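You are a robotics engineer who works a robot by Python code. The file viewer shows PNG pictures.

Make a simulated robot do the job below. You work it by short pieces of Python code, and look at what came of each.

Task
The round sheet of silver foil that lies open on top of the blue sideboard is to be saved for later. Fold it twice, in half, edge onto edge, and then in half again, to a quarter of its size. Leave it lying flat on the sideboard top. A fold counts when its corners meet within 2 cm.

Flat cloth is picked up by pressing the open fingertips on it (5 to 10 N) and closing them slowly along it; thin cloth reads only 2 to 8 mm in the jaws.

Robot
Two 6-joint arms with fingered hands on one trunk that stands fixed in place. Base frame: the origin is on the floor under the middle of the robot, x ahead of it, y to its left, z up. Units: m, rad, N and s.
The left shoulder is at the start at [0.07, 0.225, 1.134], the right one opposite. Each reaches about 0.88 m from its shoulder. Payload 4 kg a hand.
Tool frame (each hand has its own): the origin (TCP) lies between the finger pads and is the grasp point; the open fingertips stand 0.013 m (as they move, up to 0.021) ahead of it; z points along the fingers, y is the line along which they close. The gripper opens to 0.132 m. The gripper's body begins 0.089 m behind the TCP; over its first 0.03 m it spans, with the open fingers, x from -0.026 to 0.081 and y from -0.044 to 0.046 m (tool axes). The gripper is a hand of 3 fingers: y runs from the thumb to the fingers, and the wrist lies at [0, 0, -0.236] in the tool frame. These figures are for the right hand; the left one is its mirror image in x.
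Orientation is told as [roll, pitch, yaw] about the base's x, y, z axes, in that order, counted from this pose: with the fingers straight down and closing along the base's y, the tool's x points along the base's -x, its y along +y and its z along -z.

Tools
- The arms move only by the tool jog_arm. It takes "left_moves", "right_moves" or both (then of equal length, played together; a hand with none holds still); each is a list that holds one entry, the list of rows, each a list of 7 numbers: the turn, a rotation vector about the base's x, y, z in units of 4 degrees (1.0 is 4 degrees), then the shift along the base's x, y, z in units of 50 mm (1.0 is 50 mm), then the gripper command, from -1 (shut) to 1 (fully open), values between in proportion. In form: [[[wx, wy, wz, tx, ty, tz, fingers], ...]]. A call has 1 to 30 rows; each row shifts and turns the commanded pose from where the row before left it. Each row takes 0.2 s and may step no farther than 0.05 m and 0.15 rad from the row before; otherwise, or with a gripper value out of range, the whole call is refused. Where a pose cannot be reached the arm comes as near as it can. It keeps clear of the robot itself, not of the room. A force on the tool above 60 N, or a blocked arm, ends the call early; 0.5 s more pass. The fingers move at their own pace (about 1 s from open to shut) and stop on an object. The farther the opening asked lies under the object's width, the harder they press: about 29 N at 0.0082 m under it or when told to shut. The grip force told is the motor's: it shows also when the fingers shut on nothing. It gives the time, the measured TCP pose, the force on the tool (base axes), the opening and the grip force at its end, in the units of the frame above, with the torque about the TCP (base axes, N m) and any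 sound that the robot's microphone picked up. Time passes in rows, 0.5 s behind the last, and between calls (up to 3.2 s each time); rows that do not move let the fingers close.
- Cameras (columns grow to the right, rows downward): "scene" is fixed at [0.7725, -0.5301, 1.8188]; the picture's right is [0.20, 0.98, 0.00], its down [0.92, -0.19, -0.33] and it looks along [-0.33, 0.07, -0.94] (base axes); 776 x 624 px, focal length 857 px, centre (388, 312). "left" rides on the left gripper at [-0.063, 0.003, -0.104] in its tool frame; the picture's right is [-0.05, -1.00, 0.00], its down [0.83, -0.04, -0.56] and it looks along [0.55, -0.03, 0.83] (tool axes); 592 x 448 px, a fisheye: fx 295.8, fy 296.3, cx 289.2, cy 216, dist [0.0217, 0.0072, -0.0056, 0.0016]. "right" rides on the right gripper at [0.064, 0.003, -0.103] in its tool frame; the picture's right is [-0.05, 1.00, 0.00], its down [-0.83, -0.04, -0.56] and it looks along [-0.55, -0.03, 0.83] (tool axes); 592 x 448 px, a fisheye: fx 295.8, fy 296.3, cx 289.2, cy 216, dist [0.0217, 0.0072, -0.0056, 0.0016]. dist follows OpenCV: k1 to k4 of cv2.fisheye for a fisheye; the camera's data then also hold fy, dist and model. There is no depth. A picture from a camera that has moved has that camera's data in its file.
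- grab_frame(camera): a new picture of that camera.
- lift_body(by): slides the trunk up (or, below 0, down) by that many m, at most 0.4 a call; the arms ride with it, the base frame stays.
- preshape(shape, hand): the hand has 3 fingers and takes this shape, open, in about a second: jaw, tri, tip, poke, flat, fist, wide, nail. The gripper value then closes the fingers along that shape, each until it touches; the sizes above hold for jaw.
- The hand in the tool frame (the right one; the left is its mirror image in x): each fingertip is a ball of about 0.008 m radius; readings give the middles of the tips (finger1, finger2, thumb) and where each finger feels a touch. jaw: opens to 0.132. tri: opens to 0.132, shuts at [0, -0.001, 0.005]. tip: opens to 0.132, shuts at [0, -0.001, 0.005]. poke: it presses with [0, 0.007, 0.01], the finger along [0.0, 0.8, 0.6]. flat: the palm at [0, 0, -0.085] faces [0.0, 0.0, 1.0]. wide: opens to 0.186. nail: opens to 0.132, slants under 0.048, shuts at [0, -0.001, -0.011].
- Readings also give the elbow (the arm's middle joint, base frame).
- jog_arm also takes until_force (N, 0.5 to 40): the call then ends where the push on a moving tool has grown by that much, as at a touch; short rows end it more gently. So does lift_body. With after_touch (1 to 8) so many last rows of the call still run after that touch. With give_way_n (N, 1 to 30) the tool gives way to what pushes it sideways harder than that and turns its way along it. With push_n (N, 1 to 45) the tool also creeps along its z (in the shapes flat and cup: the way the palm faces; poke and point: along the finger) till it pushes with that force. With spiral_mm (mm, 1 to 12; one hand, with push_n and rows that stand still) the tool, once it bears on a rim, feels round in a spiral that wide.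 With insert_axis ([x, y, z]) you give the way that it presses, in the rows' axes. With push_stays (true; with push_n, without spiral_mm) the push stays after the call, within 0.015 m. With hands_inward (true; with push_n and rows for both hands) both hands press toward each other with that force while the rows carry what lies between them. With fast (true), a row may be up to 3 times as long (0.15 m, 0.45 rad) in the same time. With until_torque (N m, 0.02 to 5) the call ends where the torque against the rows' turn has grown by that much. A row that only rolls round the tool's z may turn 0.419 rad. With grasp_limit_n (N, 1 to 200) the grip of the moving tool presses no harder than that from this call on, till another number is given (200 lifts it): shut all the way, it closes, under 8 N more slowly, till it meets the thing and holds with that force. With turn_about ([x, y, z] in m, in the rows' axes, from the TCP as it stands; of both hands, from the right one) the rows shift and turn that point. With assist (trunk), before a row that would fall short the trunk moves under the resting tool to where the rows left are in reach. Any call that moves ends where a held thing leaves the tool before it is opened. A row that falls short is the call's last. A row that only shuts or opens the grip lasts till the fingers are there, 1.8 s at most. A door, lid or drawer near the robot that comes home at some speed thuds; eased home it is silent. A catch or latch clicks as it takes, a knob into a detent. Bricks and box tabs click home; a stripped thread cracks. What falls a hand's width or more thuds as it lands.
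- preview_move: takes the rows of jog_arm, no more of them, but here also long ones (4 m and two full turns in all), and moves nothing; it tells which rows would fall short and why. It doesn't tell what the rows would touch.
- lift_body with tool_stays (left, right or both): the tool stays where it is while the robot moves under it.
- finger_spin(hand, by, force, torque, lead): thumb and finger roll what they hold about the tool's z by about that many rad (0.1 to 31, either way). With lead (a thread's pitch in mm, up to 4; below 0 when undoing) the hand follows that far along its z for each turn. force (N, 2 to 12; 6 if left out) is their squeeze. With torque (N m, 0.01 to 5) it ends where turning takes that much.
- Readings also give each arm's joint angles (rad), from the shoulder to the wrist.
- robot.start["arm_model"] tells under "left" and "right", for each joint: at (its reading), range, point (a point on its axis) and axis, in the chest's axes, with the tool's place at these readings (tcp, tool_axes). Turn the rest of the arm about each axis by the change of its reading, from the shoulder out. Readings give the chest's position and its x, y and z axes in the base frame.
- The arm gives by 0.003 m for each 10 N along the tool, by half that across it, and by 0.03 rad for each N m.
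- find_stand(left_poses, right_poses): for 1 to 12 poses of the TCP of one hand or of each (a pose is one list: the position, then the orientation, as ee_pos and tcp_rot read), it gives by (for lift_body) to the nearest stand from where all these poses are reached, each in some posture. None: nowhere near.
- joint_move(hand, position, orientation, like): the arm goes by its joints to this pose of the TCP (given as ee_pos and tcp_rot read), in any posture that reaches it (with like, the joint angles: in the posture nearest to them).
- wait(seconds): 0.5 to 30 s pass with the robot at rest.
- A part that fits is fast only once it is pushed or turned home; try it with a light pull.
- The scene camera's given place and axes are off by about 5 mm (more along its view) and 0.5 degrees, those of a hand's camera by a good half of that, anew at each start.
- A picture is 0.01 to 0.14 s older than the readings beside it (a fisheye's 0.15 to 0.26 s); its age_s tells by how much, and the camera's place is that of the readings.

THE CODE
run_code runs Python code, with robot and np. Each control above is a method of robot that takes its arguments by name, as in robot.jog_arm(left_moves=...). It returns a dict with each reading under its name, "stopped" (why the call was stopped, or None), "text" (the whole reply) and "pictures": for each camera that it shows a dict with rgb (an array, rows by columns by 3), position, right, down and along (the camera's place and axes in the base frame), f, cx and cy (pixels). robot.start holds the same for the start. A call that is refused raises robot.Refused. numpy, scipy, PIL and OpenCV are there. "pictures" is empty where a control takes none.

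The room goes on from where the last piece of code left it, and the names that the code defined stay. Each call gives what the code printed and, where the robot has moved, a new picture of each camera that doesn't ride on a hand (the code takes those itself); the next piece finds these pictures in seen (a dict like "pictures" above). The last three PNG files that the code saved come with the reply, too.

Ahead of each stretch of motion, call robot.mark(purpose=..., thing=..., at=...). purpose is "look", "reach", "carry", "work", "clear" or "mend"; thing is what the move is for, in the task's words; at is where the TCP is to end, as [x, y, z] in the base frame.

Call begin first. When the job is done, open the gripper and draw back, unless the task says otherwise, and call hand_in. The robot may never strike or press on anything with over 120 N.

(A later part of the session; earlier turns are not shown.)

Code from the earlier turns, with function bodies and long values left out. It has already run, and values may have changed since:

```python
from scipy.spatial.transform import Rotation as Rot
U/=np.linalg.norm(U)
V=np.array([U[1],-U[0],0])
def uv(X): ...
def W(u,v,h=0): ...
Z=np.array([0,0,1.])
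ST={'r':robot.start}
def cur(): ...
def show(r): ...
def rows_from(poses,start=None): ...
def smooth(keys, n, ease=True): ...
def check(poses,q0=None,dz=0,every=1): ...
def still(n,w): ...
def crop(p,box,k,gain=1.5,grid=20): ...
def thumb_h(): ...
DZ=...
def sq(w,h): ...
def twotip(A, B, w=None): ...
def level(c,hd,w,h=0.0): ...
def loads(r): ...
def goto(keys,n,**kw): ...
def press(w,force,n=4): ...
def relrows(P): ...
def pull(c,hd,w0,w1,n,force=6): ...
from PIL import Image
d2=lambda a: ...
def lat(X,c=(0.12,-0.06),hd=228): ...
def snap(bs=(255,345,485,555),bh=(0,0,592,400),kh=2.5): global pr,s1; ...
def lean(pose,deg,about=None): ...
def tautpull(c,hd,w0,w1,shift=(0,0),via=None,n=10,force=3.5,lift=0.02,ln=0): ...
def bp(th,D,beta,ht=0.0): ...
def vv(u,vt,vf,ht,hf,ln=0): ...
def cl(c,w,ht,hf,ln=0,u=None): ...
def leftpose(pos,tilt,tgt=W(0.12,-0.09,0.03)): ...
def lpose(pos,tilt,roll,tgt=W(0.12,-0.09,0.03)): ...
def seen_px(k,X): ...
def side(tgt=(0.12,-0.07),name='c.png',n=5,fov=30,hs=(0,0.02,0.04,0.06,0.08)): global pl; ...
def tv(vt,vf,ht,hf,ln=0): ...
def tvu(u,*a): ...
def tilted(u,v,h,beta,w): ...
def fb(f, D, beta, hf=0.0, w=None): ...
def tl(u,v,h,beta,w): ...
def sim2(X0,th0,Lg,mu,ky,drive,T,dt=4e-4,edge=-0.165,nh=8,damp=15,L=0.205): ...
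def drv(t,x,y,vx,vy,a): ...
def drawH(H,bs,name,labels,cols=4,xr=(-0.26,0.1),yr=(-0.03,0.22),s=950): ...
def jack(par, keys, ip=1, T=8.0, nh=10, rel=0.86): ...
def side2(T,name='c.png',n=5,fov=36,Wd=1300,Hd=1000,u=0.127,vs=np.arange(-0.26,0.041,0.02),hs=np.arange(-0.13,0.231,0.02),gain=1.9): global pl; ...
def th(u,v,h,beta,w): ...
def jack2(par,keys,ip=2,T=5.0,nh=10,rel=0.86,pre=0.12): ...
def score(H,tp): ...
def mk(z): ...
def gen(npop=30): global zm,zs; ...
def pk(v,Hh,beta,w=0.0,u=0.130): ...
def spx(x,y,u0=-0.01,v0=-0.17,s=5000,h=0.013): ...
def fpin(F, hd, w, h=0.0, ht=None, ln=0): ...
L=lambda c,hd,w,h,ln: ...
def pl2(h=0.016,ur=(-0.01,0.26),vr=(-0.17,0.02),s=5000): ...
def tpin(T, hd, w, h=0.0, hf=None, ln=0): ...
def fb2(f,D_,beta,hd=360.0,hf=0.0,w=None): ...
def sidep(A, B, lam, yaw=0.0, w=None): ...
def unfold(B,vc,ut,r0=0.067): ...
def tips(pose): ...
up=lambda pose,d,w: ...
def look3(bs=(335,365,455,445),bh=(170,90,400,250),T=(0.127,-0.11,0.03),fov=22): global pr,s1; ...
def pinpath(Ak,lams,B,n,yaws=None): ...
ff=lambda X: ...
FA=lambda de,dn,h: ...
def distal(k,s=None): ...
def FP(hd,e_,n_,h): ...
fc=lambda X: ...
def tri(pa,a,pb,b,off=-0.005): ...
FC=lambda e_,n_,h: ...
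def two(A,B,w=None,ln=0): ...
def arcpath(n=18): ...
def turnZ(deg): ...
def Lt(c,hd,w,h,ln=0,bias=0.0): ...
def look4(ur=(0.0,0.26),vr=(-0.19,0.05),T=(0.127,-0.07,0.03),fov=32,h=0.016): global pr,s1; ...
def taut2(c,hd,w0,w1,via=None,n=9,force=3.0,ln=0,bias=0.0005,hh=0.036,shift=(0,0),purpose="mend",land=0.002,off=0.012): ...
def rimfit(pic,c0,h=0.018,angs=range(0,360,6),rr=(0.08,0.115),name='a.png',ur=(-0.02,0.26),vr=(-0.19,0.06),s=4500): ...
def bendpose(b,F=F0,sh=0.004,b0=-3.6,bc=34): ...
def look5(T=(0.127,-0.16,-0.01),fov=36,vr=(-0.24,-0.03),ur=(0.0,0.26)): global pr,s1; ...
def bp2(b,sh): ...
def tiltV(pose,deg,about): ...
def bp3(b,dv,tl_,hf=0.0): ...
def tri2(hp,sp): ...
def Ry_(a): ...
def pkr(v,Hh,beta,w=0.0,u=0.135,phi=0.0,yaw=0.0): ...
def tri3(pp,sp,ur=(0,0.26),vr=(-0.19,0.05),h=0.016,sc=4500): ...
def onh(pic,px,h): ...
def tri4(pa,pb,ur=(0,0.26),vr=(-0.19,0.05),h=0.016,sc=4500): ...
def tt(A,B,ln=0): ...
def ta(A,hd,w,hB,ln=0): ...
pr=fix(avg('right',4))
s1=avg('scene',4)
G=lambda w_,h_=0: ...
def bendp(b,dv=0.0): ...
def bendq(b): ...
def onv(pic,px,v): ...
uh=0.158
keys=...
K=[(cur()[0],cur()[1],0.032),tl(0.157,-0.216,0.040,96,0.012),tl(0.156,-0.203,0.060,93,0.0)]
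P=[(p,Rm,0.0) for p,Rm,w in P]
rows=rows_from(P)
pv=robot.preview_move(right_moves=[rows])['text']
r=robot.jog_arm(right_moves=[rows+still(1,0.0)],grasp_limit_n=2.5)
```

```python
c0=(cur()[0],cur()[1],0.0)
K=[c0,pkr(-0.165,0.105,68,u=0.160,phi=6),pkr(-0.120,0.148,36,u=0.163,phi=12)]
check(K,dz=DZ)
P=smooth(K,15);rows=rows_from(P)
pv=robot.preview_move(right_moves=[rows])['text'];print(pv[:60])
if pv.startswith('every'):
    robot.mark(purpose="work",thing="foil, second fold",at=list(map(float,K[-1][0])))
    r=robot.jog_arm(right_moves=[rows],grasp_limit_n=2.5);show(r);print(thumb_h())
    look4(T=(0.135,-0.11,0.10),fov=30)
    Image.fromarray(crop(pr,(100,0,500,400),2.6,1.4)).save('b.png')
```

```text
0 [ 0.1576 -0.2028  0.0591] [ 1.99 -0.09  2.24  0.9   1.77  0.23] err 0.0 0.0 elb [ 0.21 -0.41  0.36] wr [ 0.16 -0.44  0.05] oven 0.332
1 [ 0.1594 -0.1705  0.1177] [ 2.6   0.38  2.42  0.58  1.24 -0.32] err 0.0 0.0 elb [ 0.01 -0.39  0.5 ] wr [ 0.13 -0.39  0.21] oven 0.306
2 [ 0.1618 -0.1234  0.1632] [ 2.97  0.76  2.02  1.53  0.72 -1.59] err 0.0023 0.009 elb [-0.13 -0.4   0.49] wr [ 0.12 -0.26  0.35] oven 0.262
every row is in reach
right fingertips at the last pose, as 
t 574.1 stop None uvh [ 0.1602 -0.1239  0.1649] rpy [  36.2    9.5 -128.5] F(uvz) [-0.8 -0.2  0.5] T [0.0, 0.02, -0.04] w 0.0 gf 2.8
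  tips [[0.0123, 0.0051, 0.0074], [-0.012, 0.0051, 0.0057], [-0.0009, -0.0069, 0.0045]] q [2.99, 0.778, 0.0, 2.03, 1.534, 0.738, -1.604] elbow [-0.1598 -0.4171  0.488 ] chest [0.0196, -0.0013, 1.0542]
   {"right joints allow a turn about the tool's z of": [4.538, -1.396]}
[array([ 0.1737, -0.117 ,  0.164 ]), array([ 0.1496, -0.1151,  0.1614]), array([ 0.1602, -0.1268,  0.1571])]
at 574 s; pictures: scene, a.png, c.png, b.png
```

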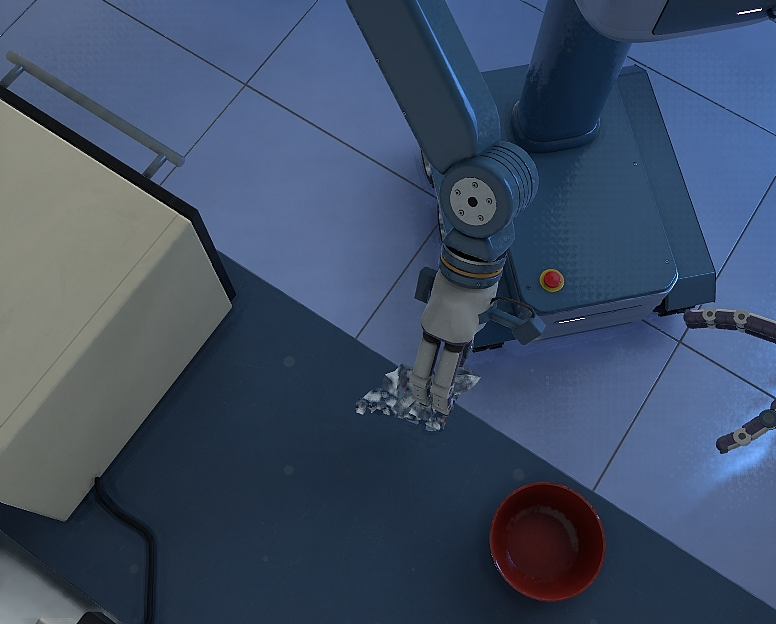

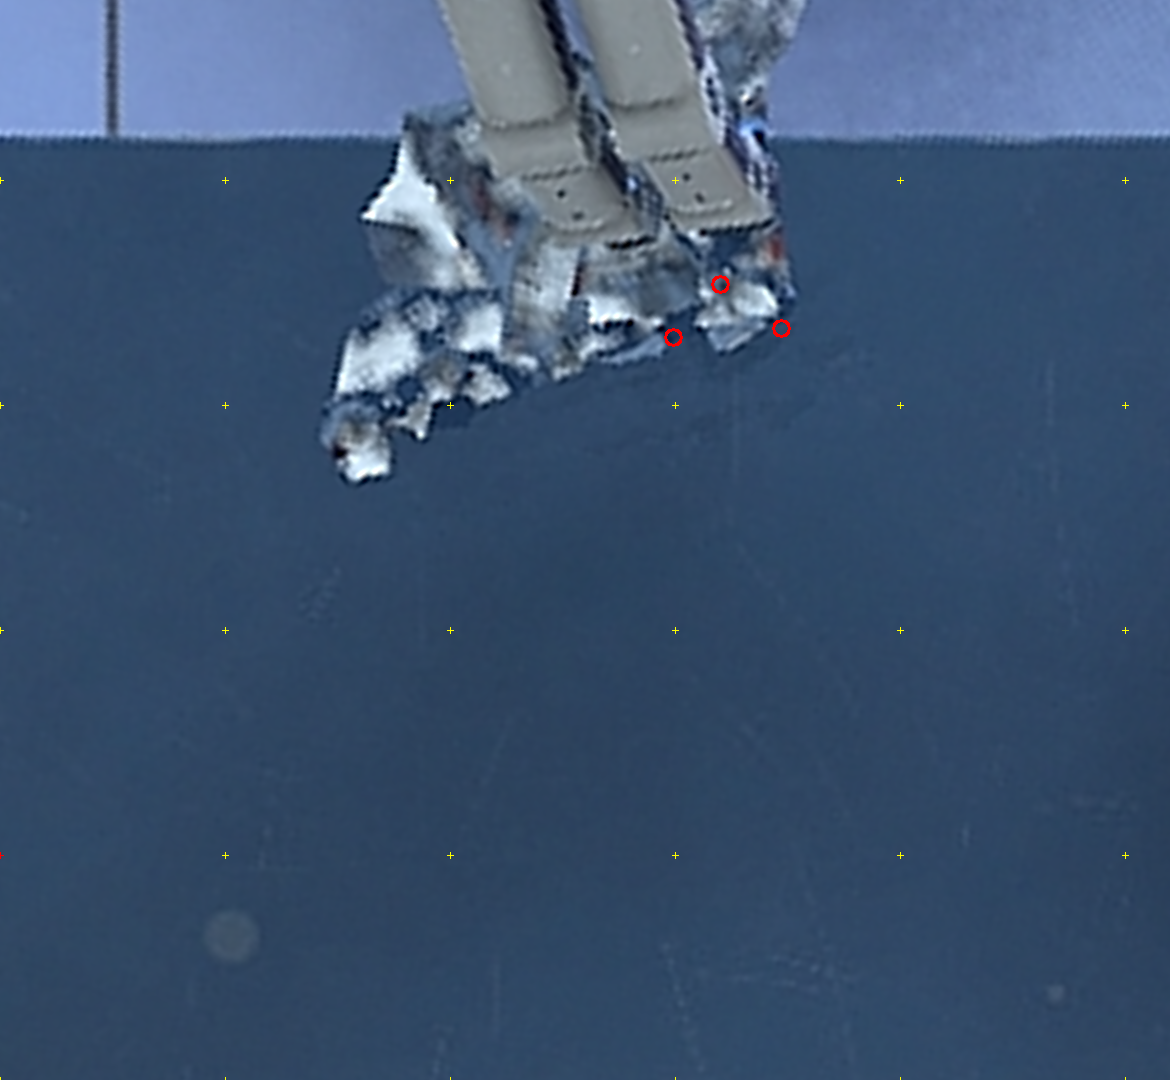

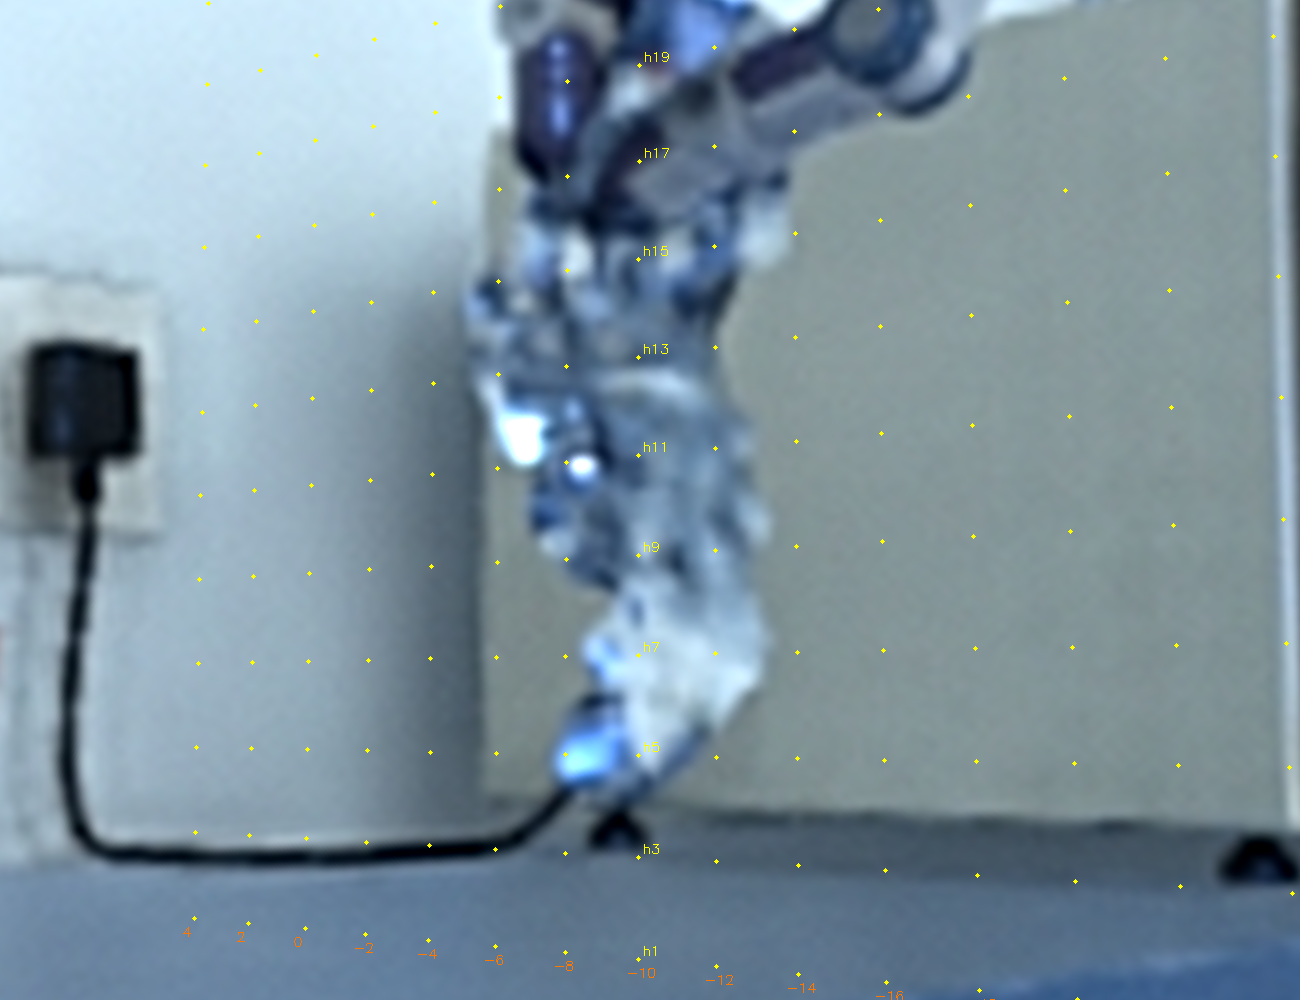

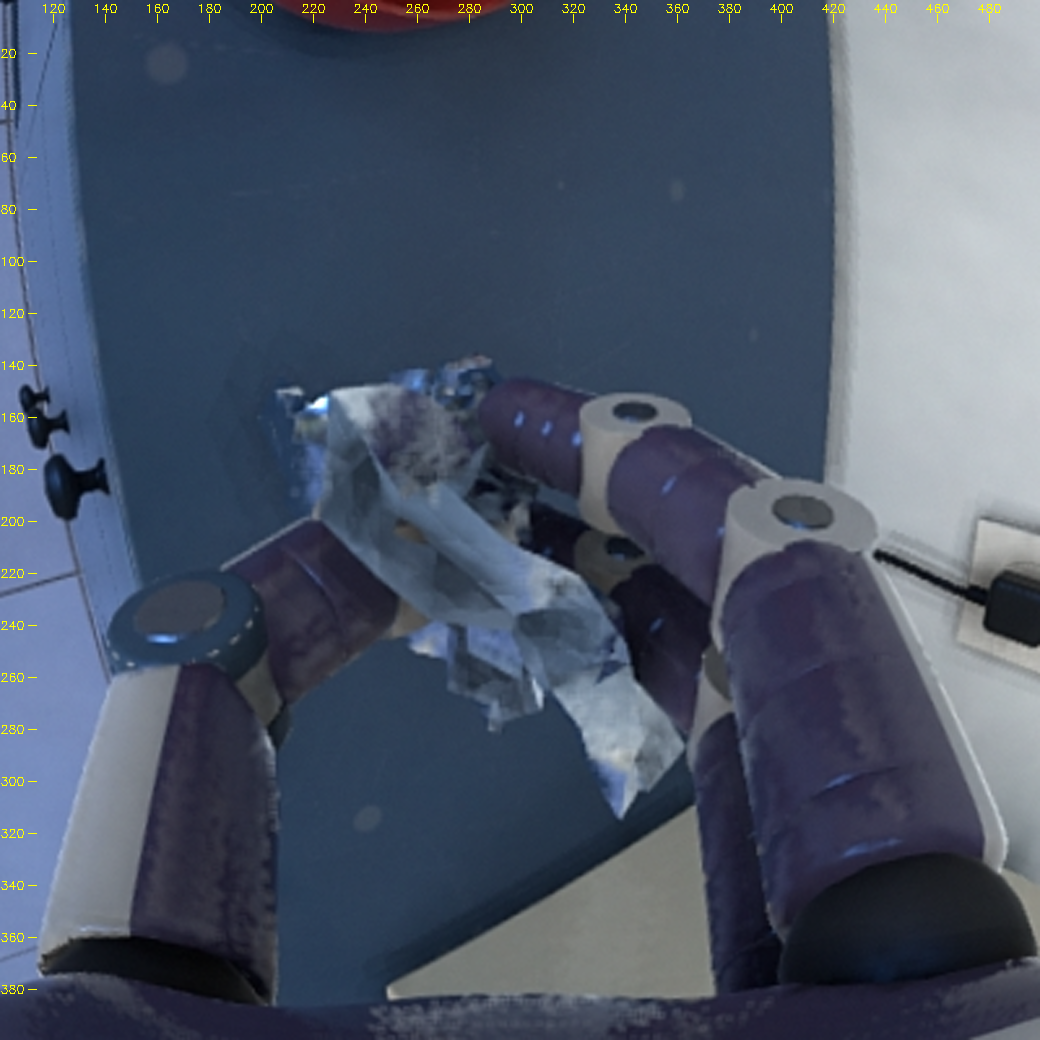

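```python
def sideu(sp,u):
    o,d=ST['sv'](*sp);t=(u-uv(o)[0][0])/(d@U);return uv(o+t*d)[0]
for sp in [(570,200),(525,230),(475,295),(478,380),(535,520),(615,590),(590,650),(560,765),(620,805),(765,680),(765,520),(715,370),(790,240)]:
    print(sp,[tuple(np.round(sideu(sp,u_)[1:],3)) for u_ in (0.175,0.15,0.12,0.09)])
for pp,sp in [((730,348),(475,295)),((790,295),(478,380)),((360,480),(715,370)),((360,480),(750,440)),((325,430),(715,370)),((365,215),(790,240))]:
    print(pp,sp,tri3(pp,sp))
for hp,sp in [((286,137),(478,330)),((208,150),(560,765)),((208,150),(590,800)),((290,280),(765,520)),((308,270),(750,440)),((258,248),(765,680))]:
    print(hp,sp,tri2(hp,sp))
side2((0.15,-0.11,0.125),fov=30,n=8,u=0.17,gain=1.6)
Image.fromarray(crop(pr,(190,120,380,330),5,1.5)).save('b.png')
Image.fromarray(crop(s1,(340,345,500,450),8,1.5)).save('a.png')
```

```text
(570, 200) [(-0.126, 0.151), (-0.102, 0.158), (-0.074, 0.167), (-0.046, 0.176)]
(525, 230) [(-0.115, 0.147), (-0.09, 0.154), (-0.061, 0.162), (-0.032, 0.17)]
(475, 295) [(-0.102, 0.136), (-0.076, 0.142), (-0.046, 0.15), (-0.015, 0.157)]
(478, 380) [(-0.103, 0.12), (-0.077, 0.125), (-0.047, 0.131), (-0.016, 0.136)]
(535, 520) [(-0.118, 0.093), (-0.093, 0.096), (-0.064, 0.099), (-0.035, 0.102)]
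(615, 590) [(-0.137, 0.08), (-0.114, 0.082), (-0.087, 0.084), (-0.06, 0.086)]
(590, 650) [(-0.131, 0.07), (-0.108, 0.07), (-0.08, 0.071), (-0.053, 0.072)]
(560, 765) [(-0.124, 0.049), (-0.1, 0.049), (-0.072, 0.048), (-0.044, 0.047)]
(620, 805) [(-0.138, 0.043), (-0.116, 0.041), (-0.089, 0.04), (-0.062, 0.038)]
(765, 680) [(-0.17, 0.064), (-0.151, 0.064), (-0.127, 0.065), (-0.103, 0.065)]
(765, 520) [(-0.171, 0.091), (-0.151, 0.093), (-0.127, 0.096), (-0.103, 0.099)]
(715, 370) [(-0.16, 0.117), (-0.139, 0.121), (-0.114, 0.127), (-0.089, 0.132)]
(790, 240) [(-0.176, 0.137), (-0.157, 0.143), (-0.133, 0.151), (-0.11, 0.158)]
(730, 348) (475, 295) (array([ 0.1714, -0.0922,  0.1371]), array([ 0.1686, -0.0952,  0.1379]))
(790, 295) (478, 380) (array([ 0.182 , -0.1065,  0.1188]), array([ 0.1805, -0.1081,  0.1192]))
(360, 480) (715, 370) (array([ 0.0976, -0.0679,  0.1283]), array([ 0.0846, -0.0847,  0.1332]))
(360, 480) (750, 440) (array([ 0.0951, -0.0707,  0.1119]), array([ 0.0799, -0.0906,  0.1178]))
(325, 430) (715, 370) (array([ 0.0911, -0.0774,  0.1307]), array([ 0.0851, -0.0851,  0.1331]))
(365, 215) (790, 240) (array([ 0.1027, -0.1143,  0.1543]), array([ 0.1002, -0.1178,  0.1555]))
(286, 137) (478, 330) (array([ 0.1804, -0.1028,  0.1303]), array([ 0.1777, -0.1052,  0.129 ]))
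(208, 150) (560, 765) (array([ 0.1683, -0.1173,  0.0492]), array([ 0.1682, -0.1174,  0.0492]))
(208, 150) (590, 800) (array([ 0.1675, -0.1154,  0.0438]), array([ 0.1632, -0.1202,  0.0428]))
(290, 280) (765, 520) (array([ 0.071 , -0.0861,  0.101 ]), array([ 0.0703, -0.0871,  0.101 ]))
(308, 270) (750, 440) (array([ 0.0871, -0.0823,  0.1186]), array([ 0.0801, -0.0908,  0.1177]))
(258, 248) (765, 680) (array([ 0.0862, -0.0922,  0.0656]), array([ 0.0826, -0.0967,  0.0654]))
at 574 s; pictures: c.png, b.png, a.png
```

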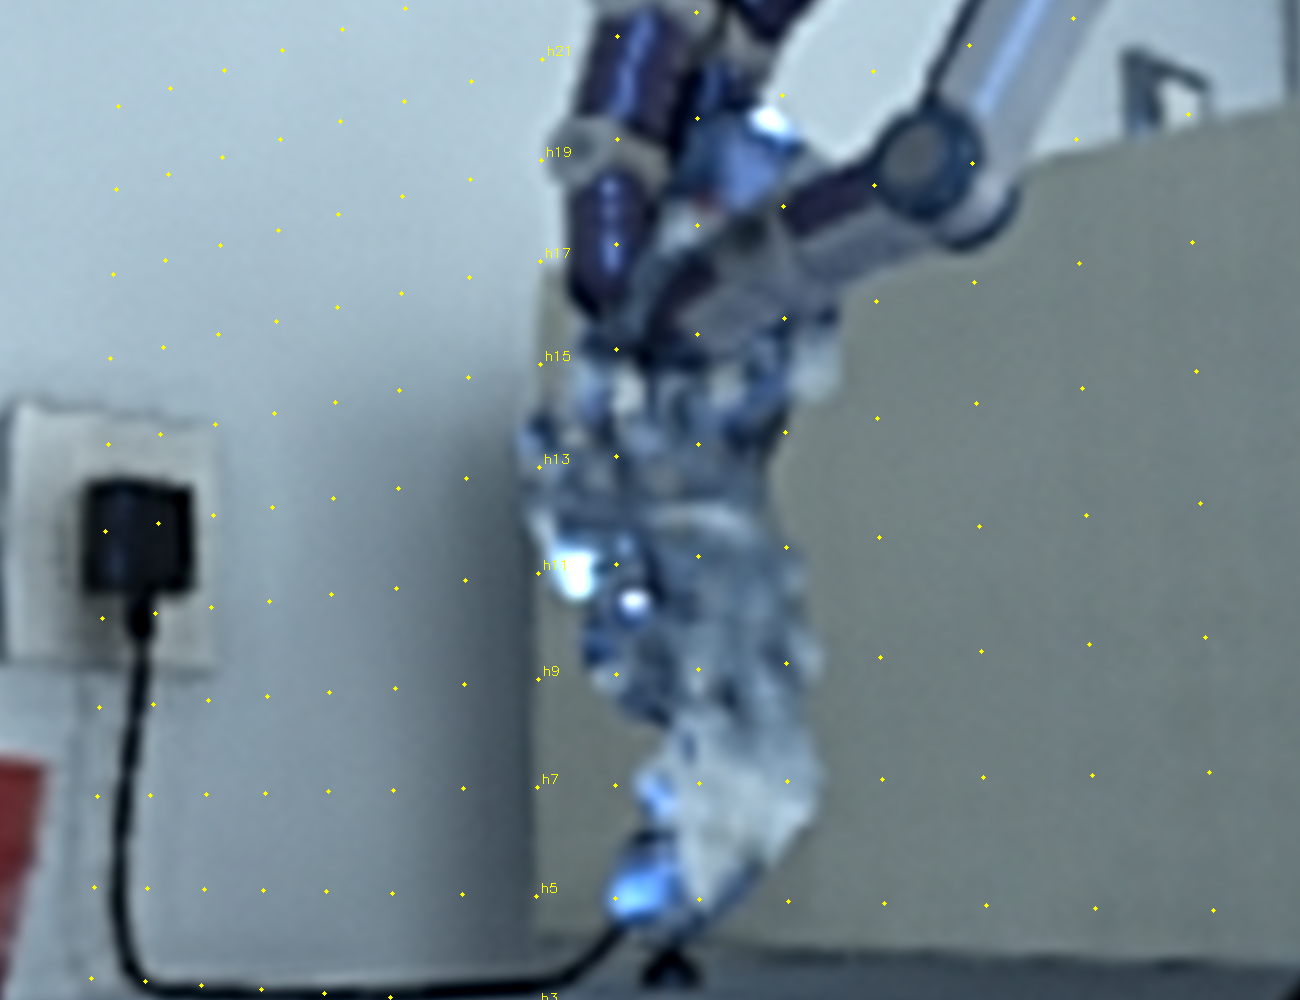

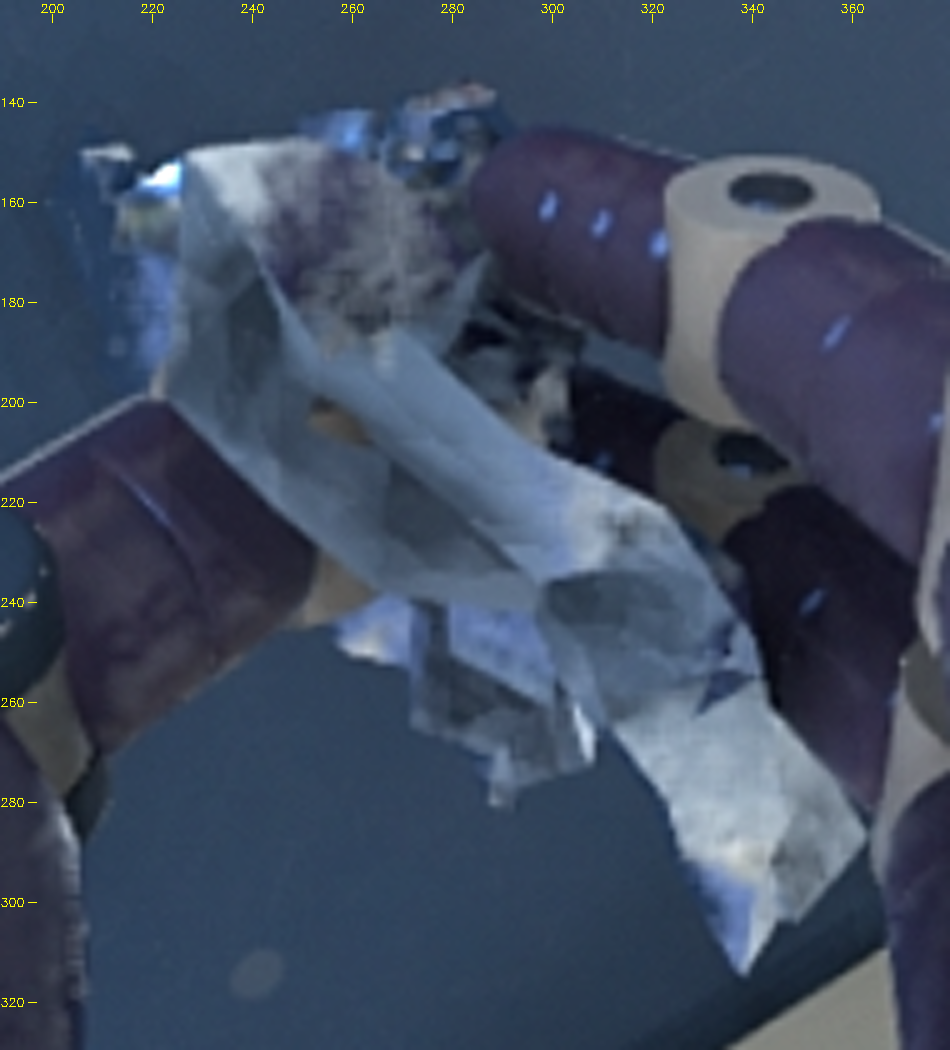

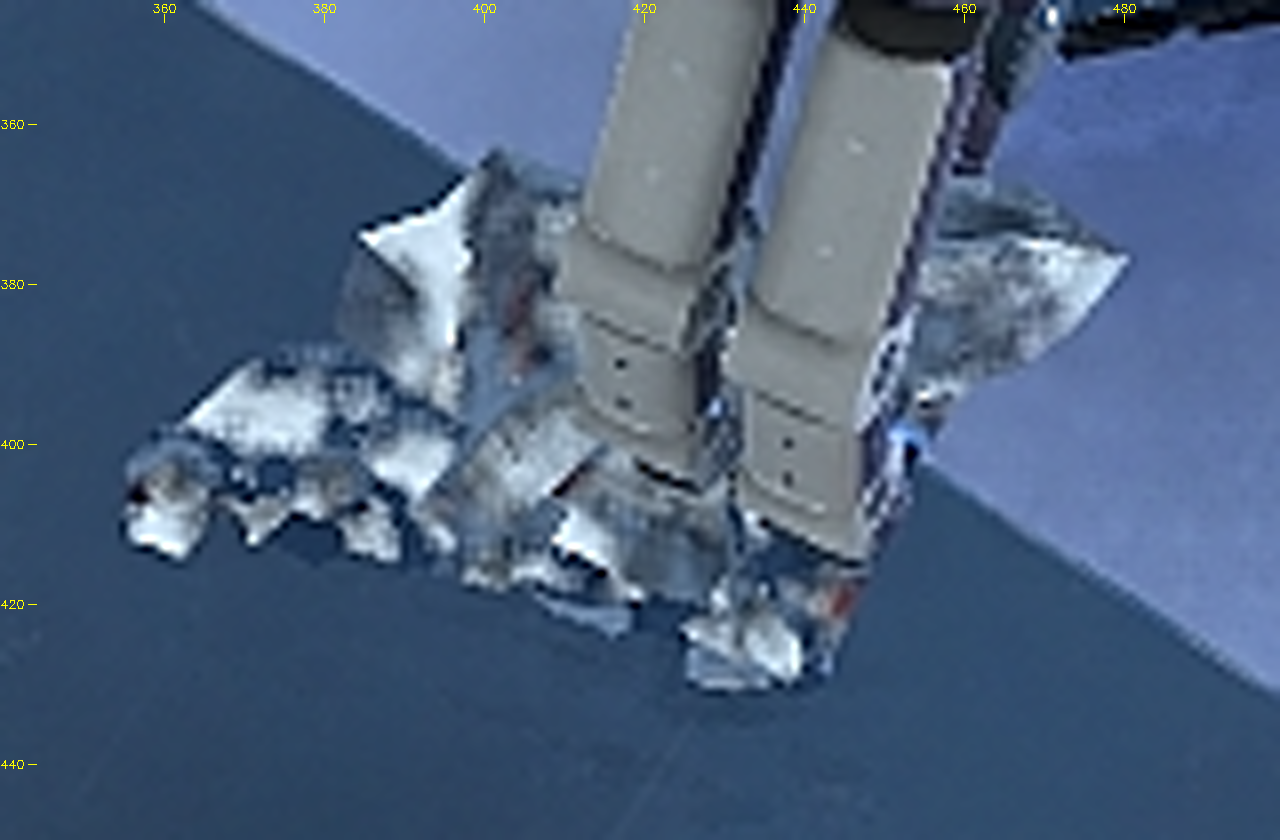

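```python
Rn=cur()[1].copy()
def pj(v,Hh,tht,w=0.0,u=0.160,yaw=-16):
    Rm=Rot.from_rotvec(-U*np.radians(tht-34)).as_matrix()@turnZ(yaw)@Rn
    return (W(u,v,Hh+0.0105)-0.006*Rm[:,2],Rm,w)
for t_ in (28,63): print([np.round(pj(0,0,t_)[1][:,k]@a,2) for k in (2,1,0) for a in (U,V,Z)])
vT=-0.140
c0=(cur()[0],cur()[1],0.0)
K=[c0,pj(vT+0.010,0.128,29),pj(vT+0.010,0.116,29),pj(vT+0.020,0.1035,38),pj(vT+0.028,0.0875,48)]
check(K+[pj(vT+0.046,0.029,63)],dz=DZ)
P=smooth(K,18);rows=rows_from(P)
pv=robot.preview_move(right_moves=[rows])['text'];print(pv[:60])
if pv.startswith('every'):
    robot.mark(purpose="work",thing="foil, second fold",at=list(map(float,pj(vT+0.046,0.029,63)[0])))
    r=robot.jog_arm(right_moves=[rows],grasp_limit_n=2.5);show(r);print(thumb_h())
    look4(T=(0.145,-0.11,0.06),fov=28)
    Image.fromarray(crop(pr,(100,40,460,360),3,1.4)).save('b.png')
```

```text
[0.04, 0.52, -0.85, -0.22, 0.84, 0.5, 0.97, 0.17, 0.15]
[0.04, 0.91, -0.4, -0.22, 0.4, 0.89, 0.97, 0.06, 0.22]
0 [ 0.1602 -0.1239  0.1649] [ 2.97  0.75  2.02  1.56  0.72 -1.6 ] err 0.0029 0.012 elb [-0.13 -0.4   0.49] wr [ 0.12 -0.26  0.35] oven 0.264
1 [ 0.1598 -0.1332  0.1436] [ 2.85  0.56  1.97  1.74  0.74 -1.37] err 0.0 0.0 elb [-0.07 -0.41  0.51] wr [ 0.15 -0.26  0.34] oven 0.289
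2 [ 0.1598 -0.1332  0.1316] [ 2.83  0.57  1.98  1.69  0.72 -1.33] err 0.0 0.0 elb [-0.07 -0.4   0.51] wr [ 0.15 -0.26  0.33] oven 0.289
3 [ 0.1598 -0.124   0.1185] [ 2.78  0.56  2.07  1.3   0.74 -0.96] err 0.0 0.0 elb [-0.06 -0.39  0.5 ] wr [ 0.15 -0.28  0.3 ] oven 0.289
4 [ 0.1598 -0.1167  0.1018] [ 2.68  0.54  2.15  0.92  0.85 -0.58] err 0.0 0.0 elb [-0.04 -0.38  0.49] wr [ 0.15 -0.3   0.25] oven 0.287
5 [ 0.1598 -0.0995  0.0419] [ 2.32  0.44  2.11  0.53  1.16 -0.11] err 0.0 0.0 elb [ 0.04 -0.34  0.43] wr [ 0.15 -0.32  0.14] oven 0.285
every row is in reach
right fingertips at the last pose, as 
t 578.9 stop None uvh [ 0.1579 -0.1169  0.1021] rpy [  50.6   11.6 -141.5] F(uvz) [-0.6  0.   0.2] T [-0.01, -0.01, 0.0] w 0.0 gf 2.4
  tips [[0.0123, 0.0051, 0.0074], [-0.012, 0.0051, 0.0057], [-0.0009, -0.0069, 0.0045]] q [2.677, 0.552, 0.0, 2.149, 0.906, 0.86, -0.583] elbow [-0.0594 -0.3976  0.4984] chest [0.0196, -0.0011, 1.0542]
   {"right joints allow a turn about the tool's z of": [3.491, -2.443]}
[array([ 0.1691, -0.1067,  0.1038]), array([ 0.1453, -0.1105,  0.1   ]), array([ 0.1588, -0.1177,  0.0939])]
at 579 s; pictures: scene, a.png, c.png, b.png
```

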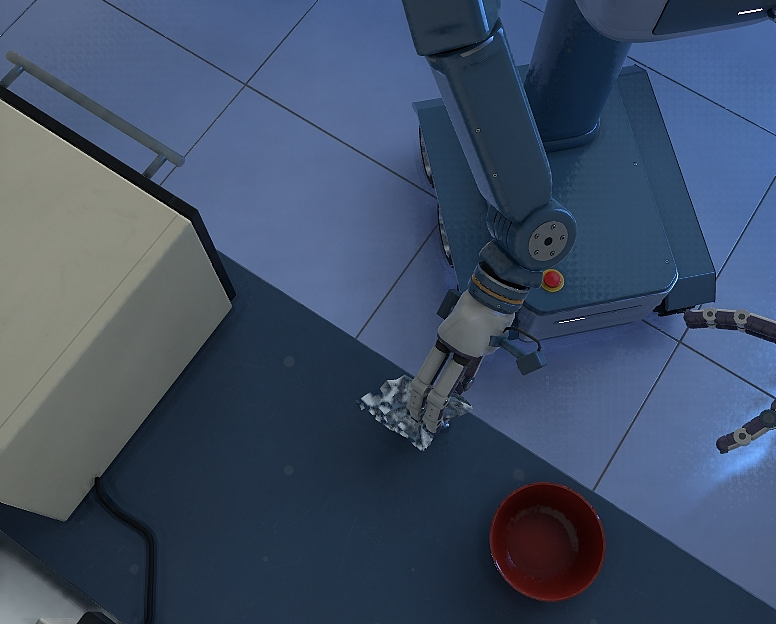

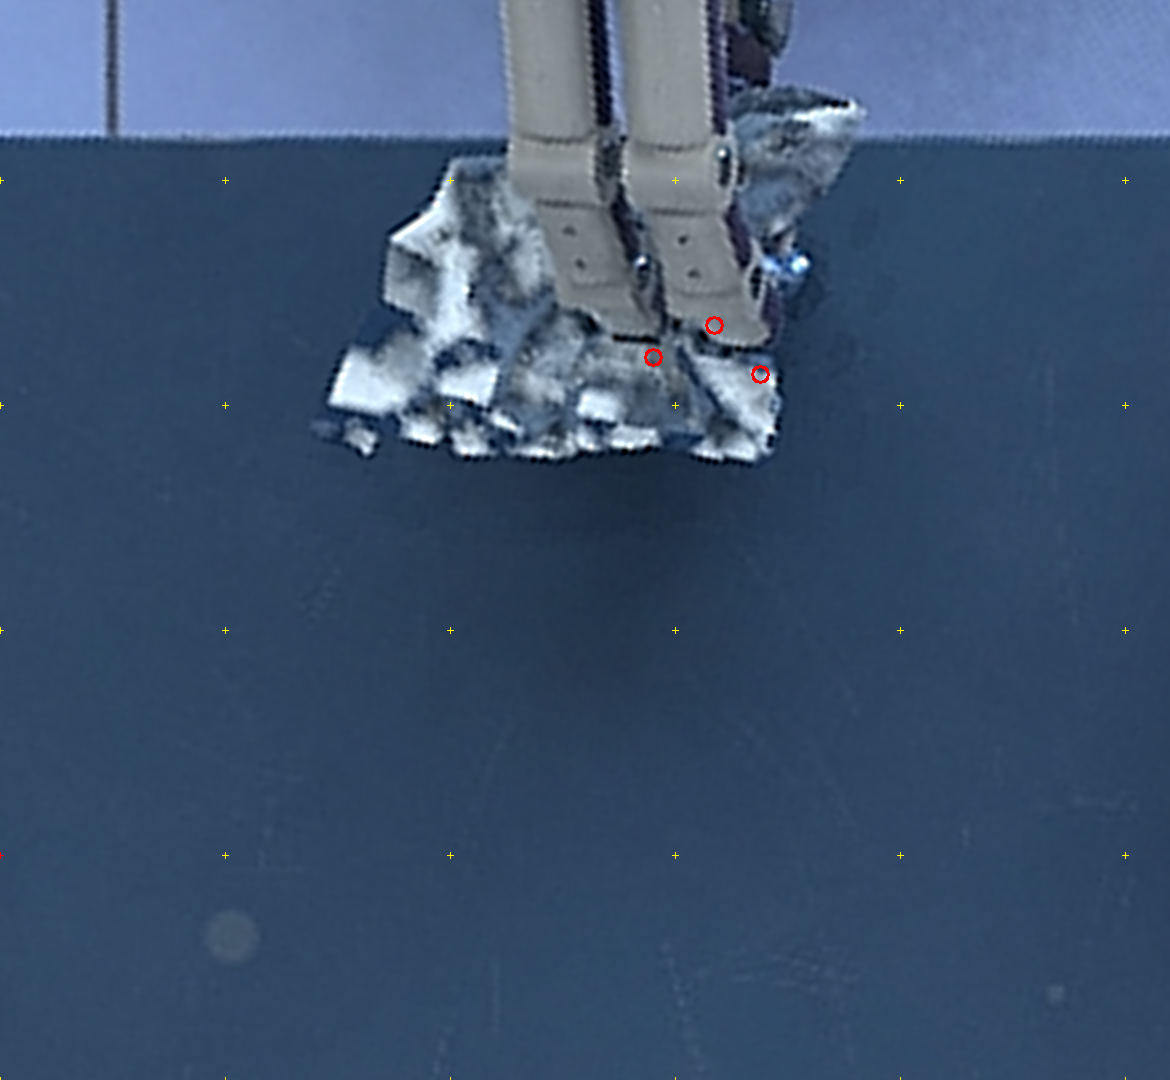

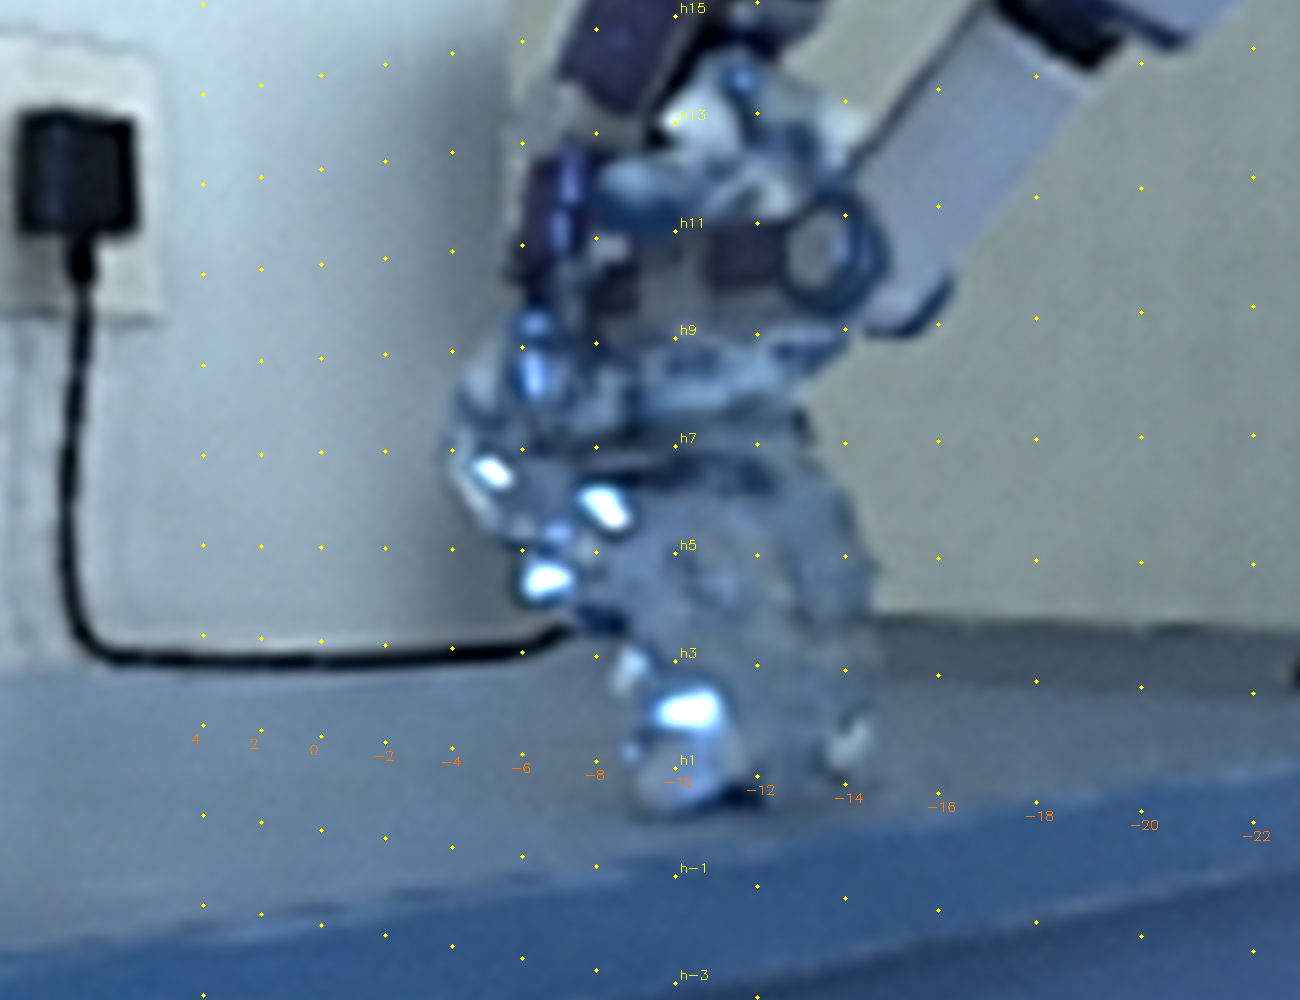

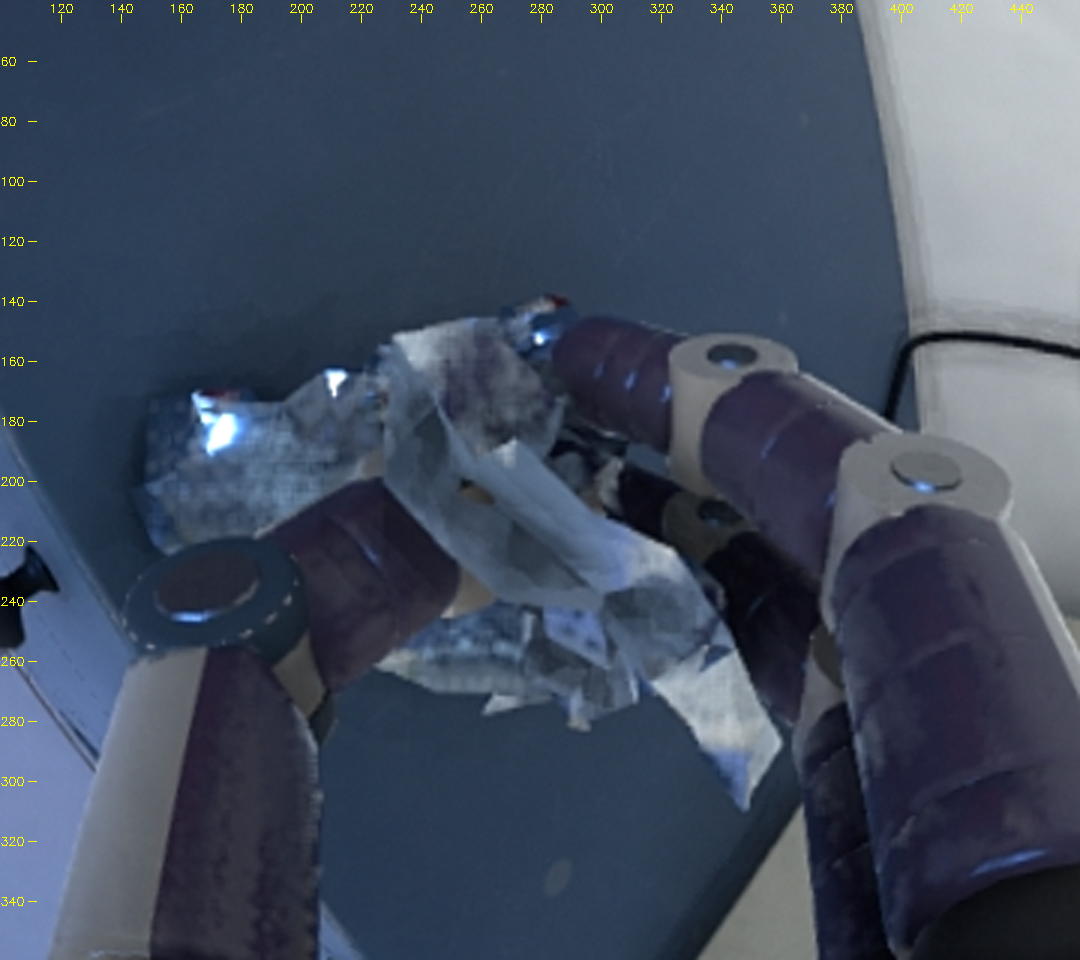

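```python
c0=(cur()[0],cur()[1],0.0)
K=[c0,pj(vT+0.039,0.064,56),pj(vT+0.045,0.043,62)]
P=smooth(K,10);rows=rows_from(P)
r=robot.jog_arm(right_moves=[rows],grasp_limit_n=2.5,until_force=3);show(r);print(thumb_h())
look4(T=(0.145,-0.10,0.04),fov=26)
Image.fromarray(crop(pr,(100,40,460,360),3,1.4)).save('b.png')
```

```text
t 581.5 stop None uvh [ 0.1616 -0.1001  0.0546] rpy [  64.2   12.5 -139.6] F(uvz) [-0.1 -0.5 -0.5] T [-0.04, -0.04, -0.02] w 0.0 gf 2.4
  tips [[0.0123, 0.0051, 0.0074], [-0.012, 0.0051, 0.0057], [-0.0009, -0.0069, 0.0045]] q [2.375, 0.443, 0.0, 2.124, 0.578, 1.124, -0.152] elbow [ 0.0146 -0.3662  0.4528] chest [0.0199, -0.0008, 1.0542]
   {"right joints allow a turn about the tool's z of": [3.142, -2.793]}
[array([ 0.1726, -0.0903,  0.0586]), array([ 0.1489, -0.0936,  0.0541]), array([ 0.1624, -0.0989,  0.0464])]
at 582 s; pictures: scene, a.png, c.png, b.png
```

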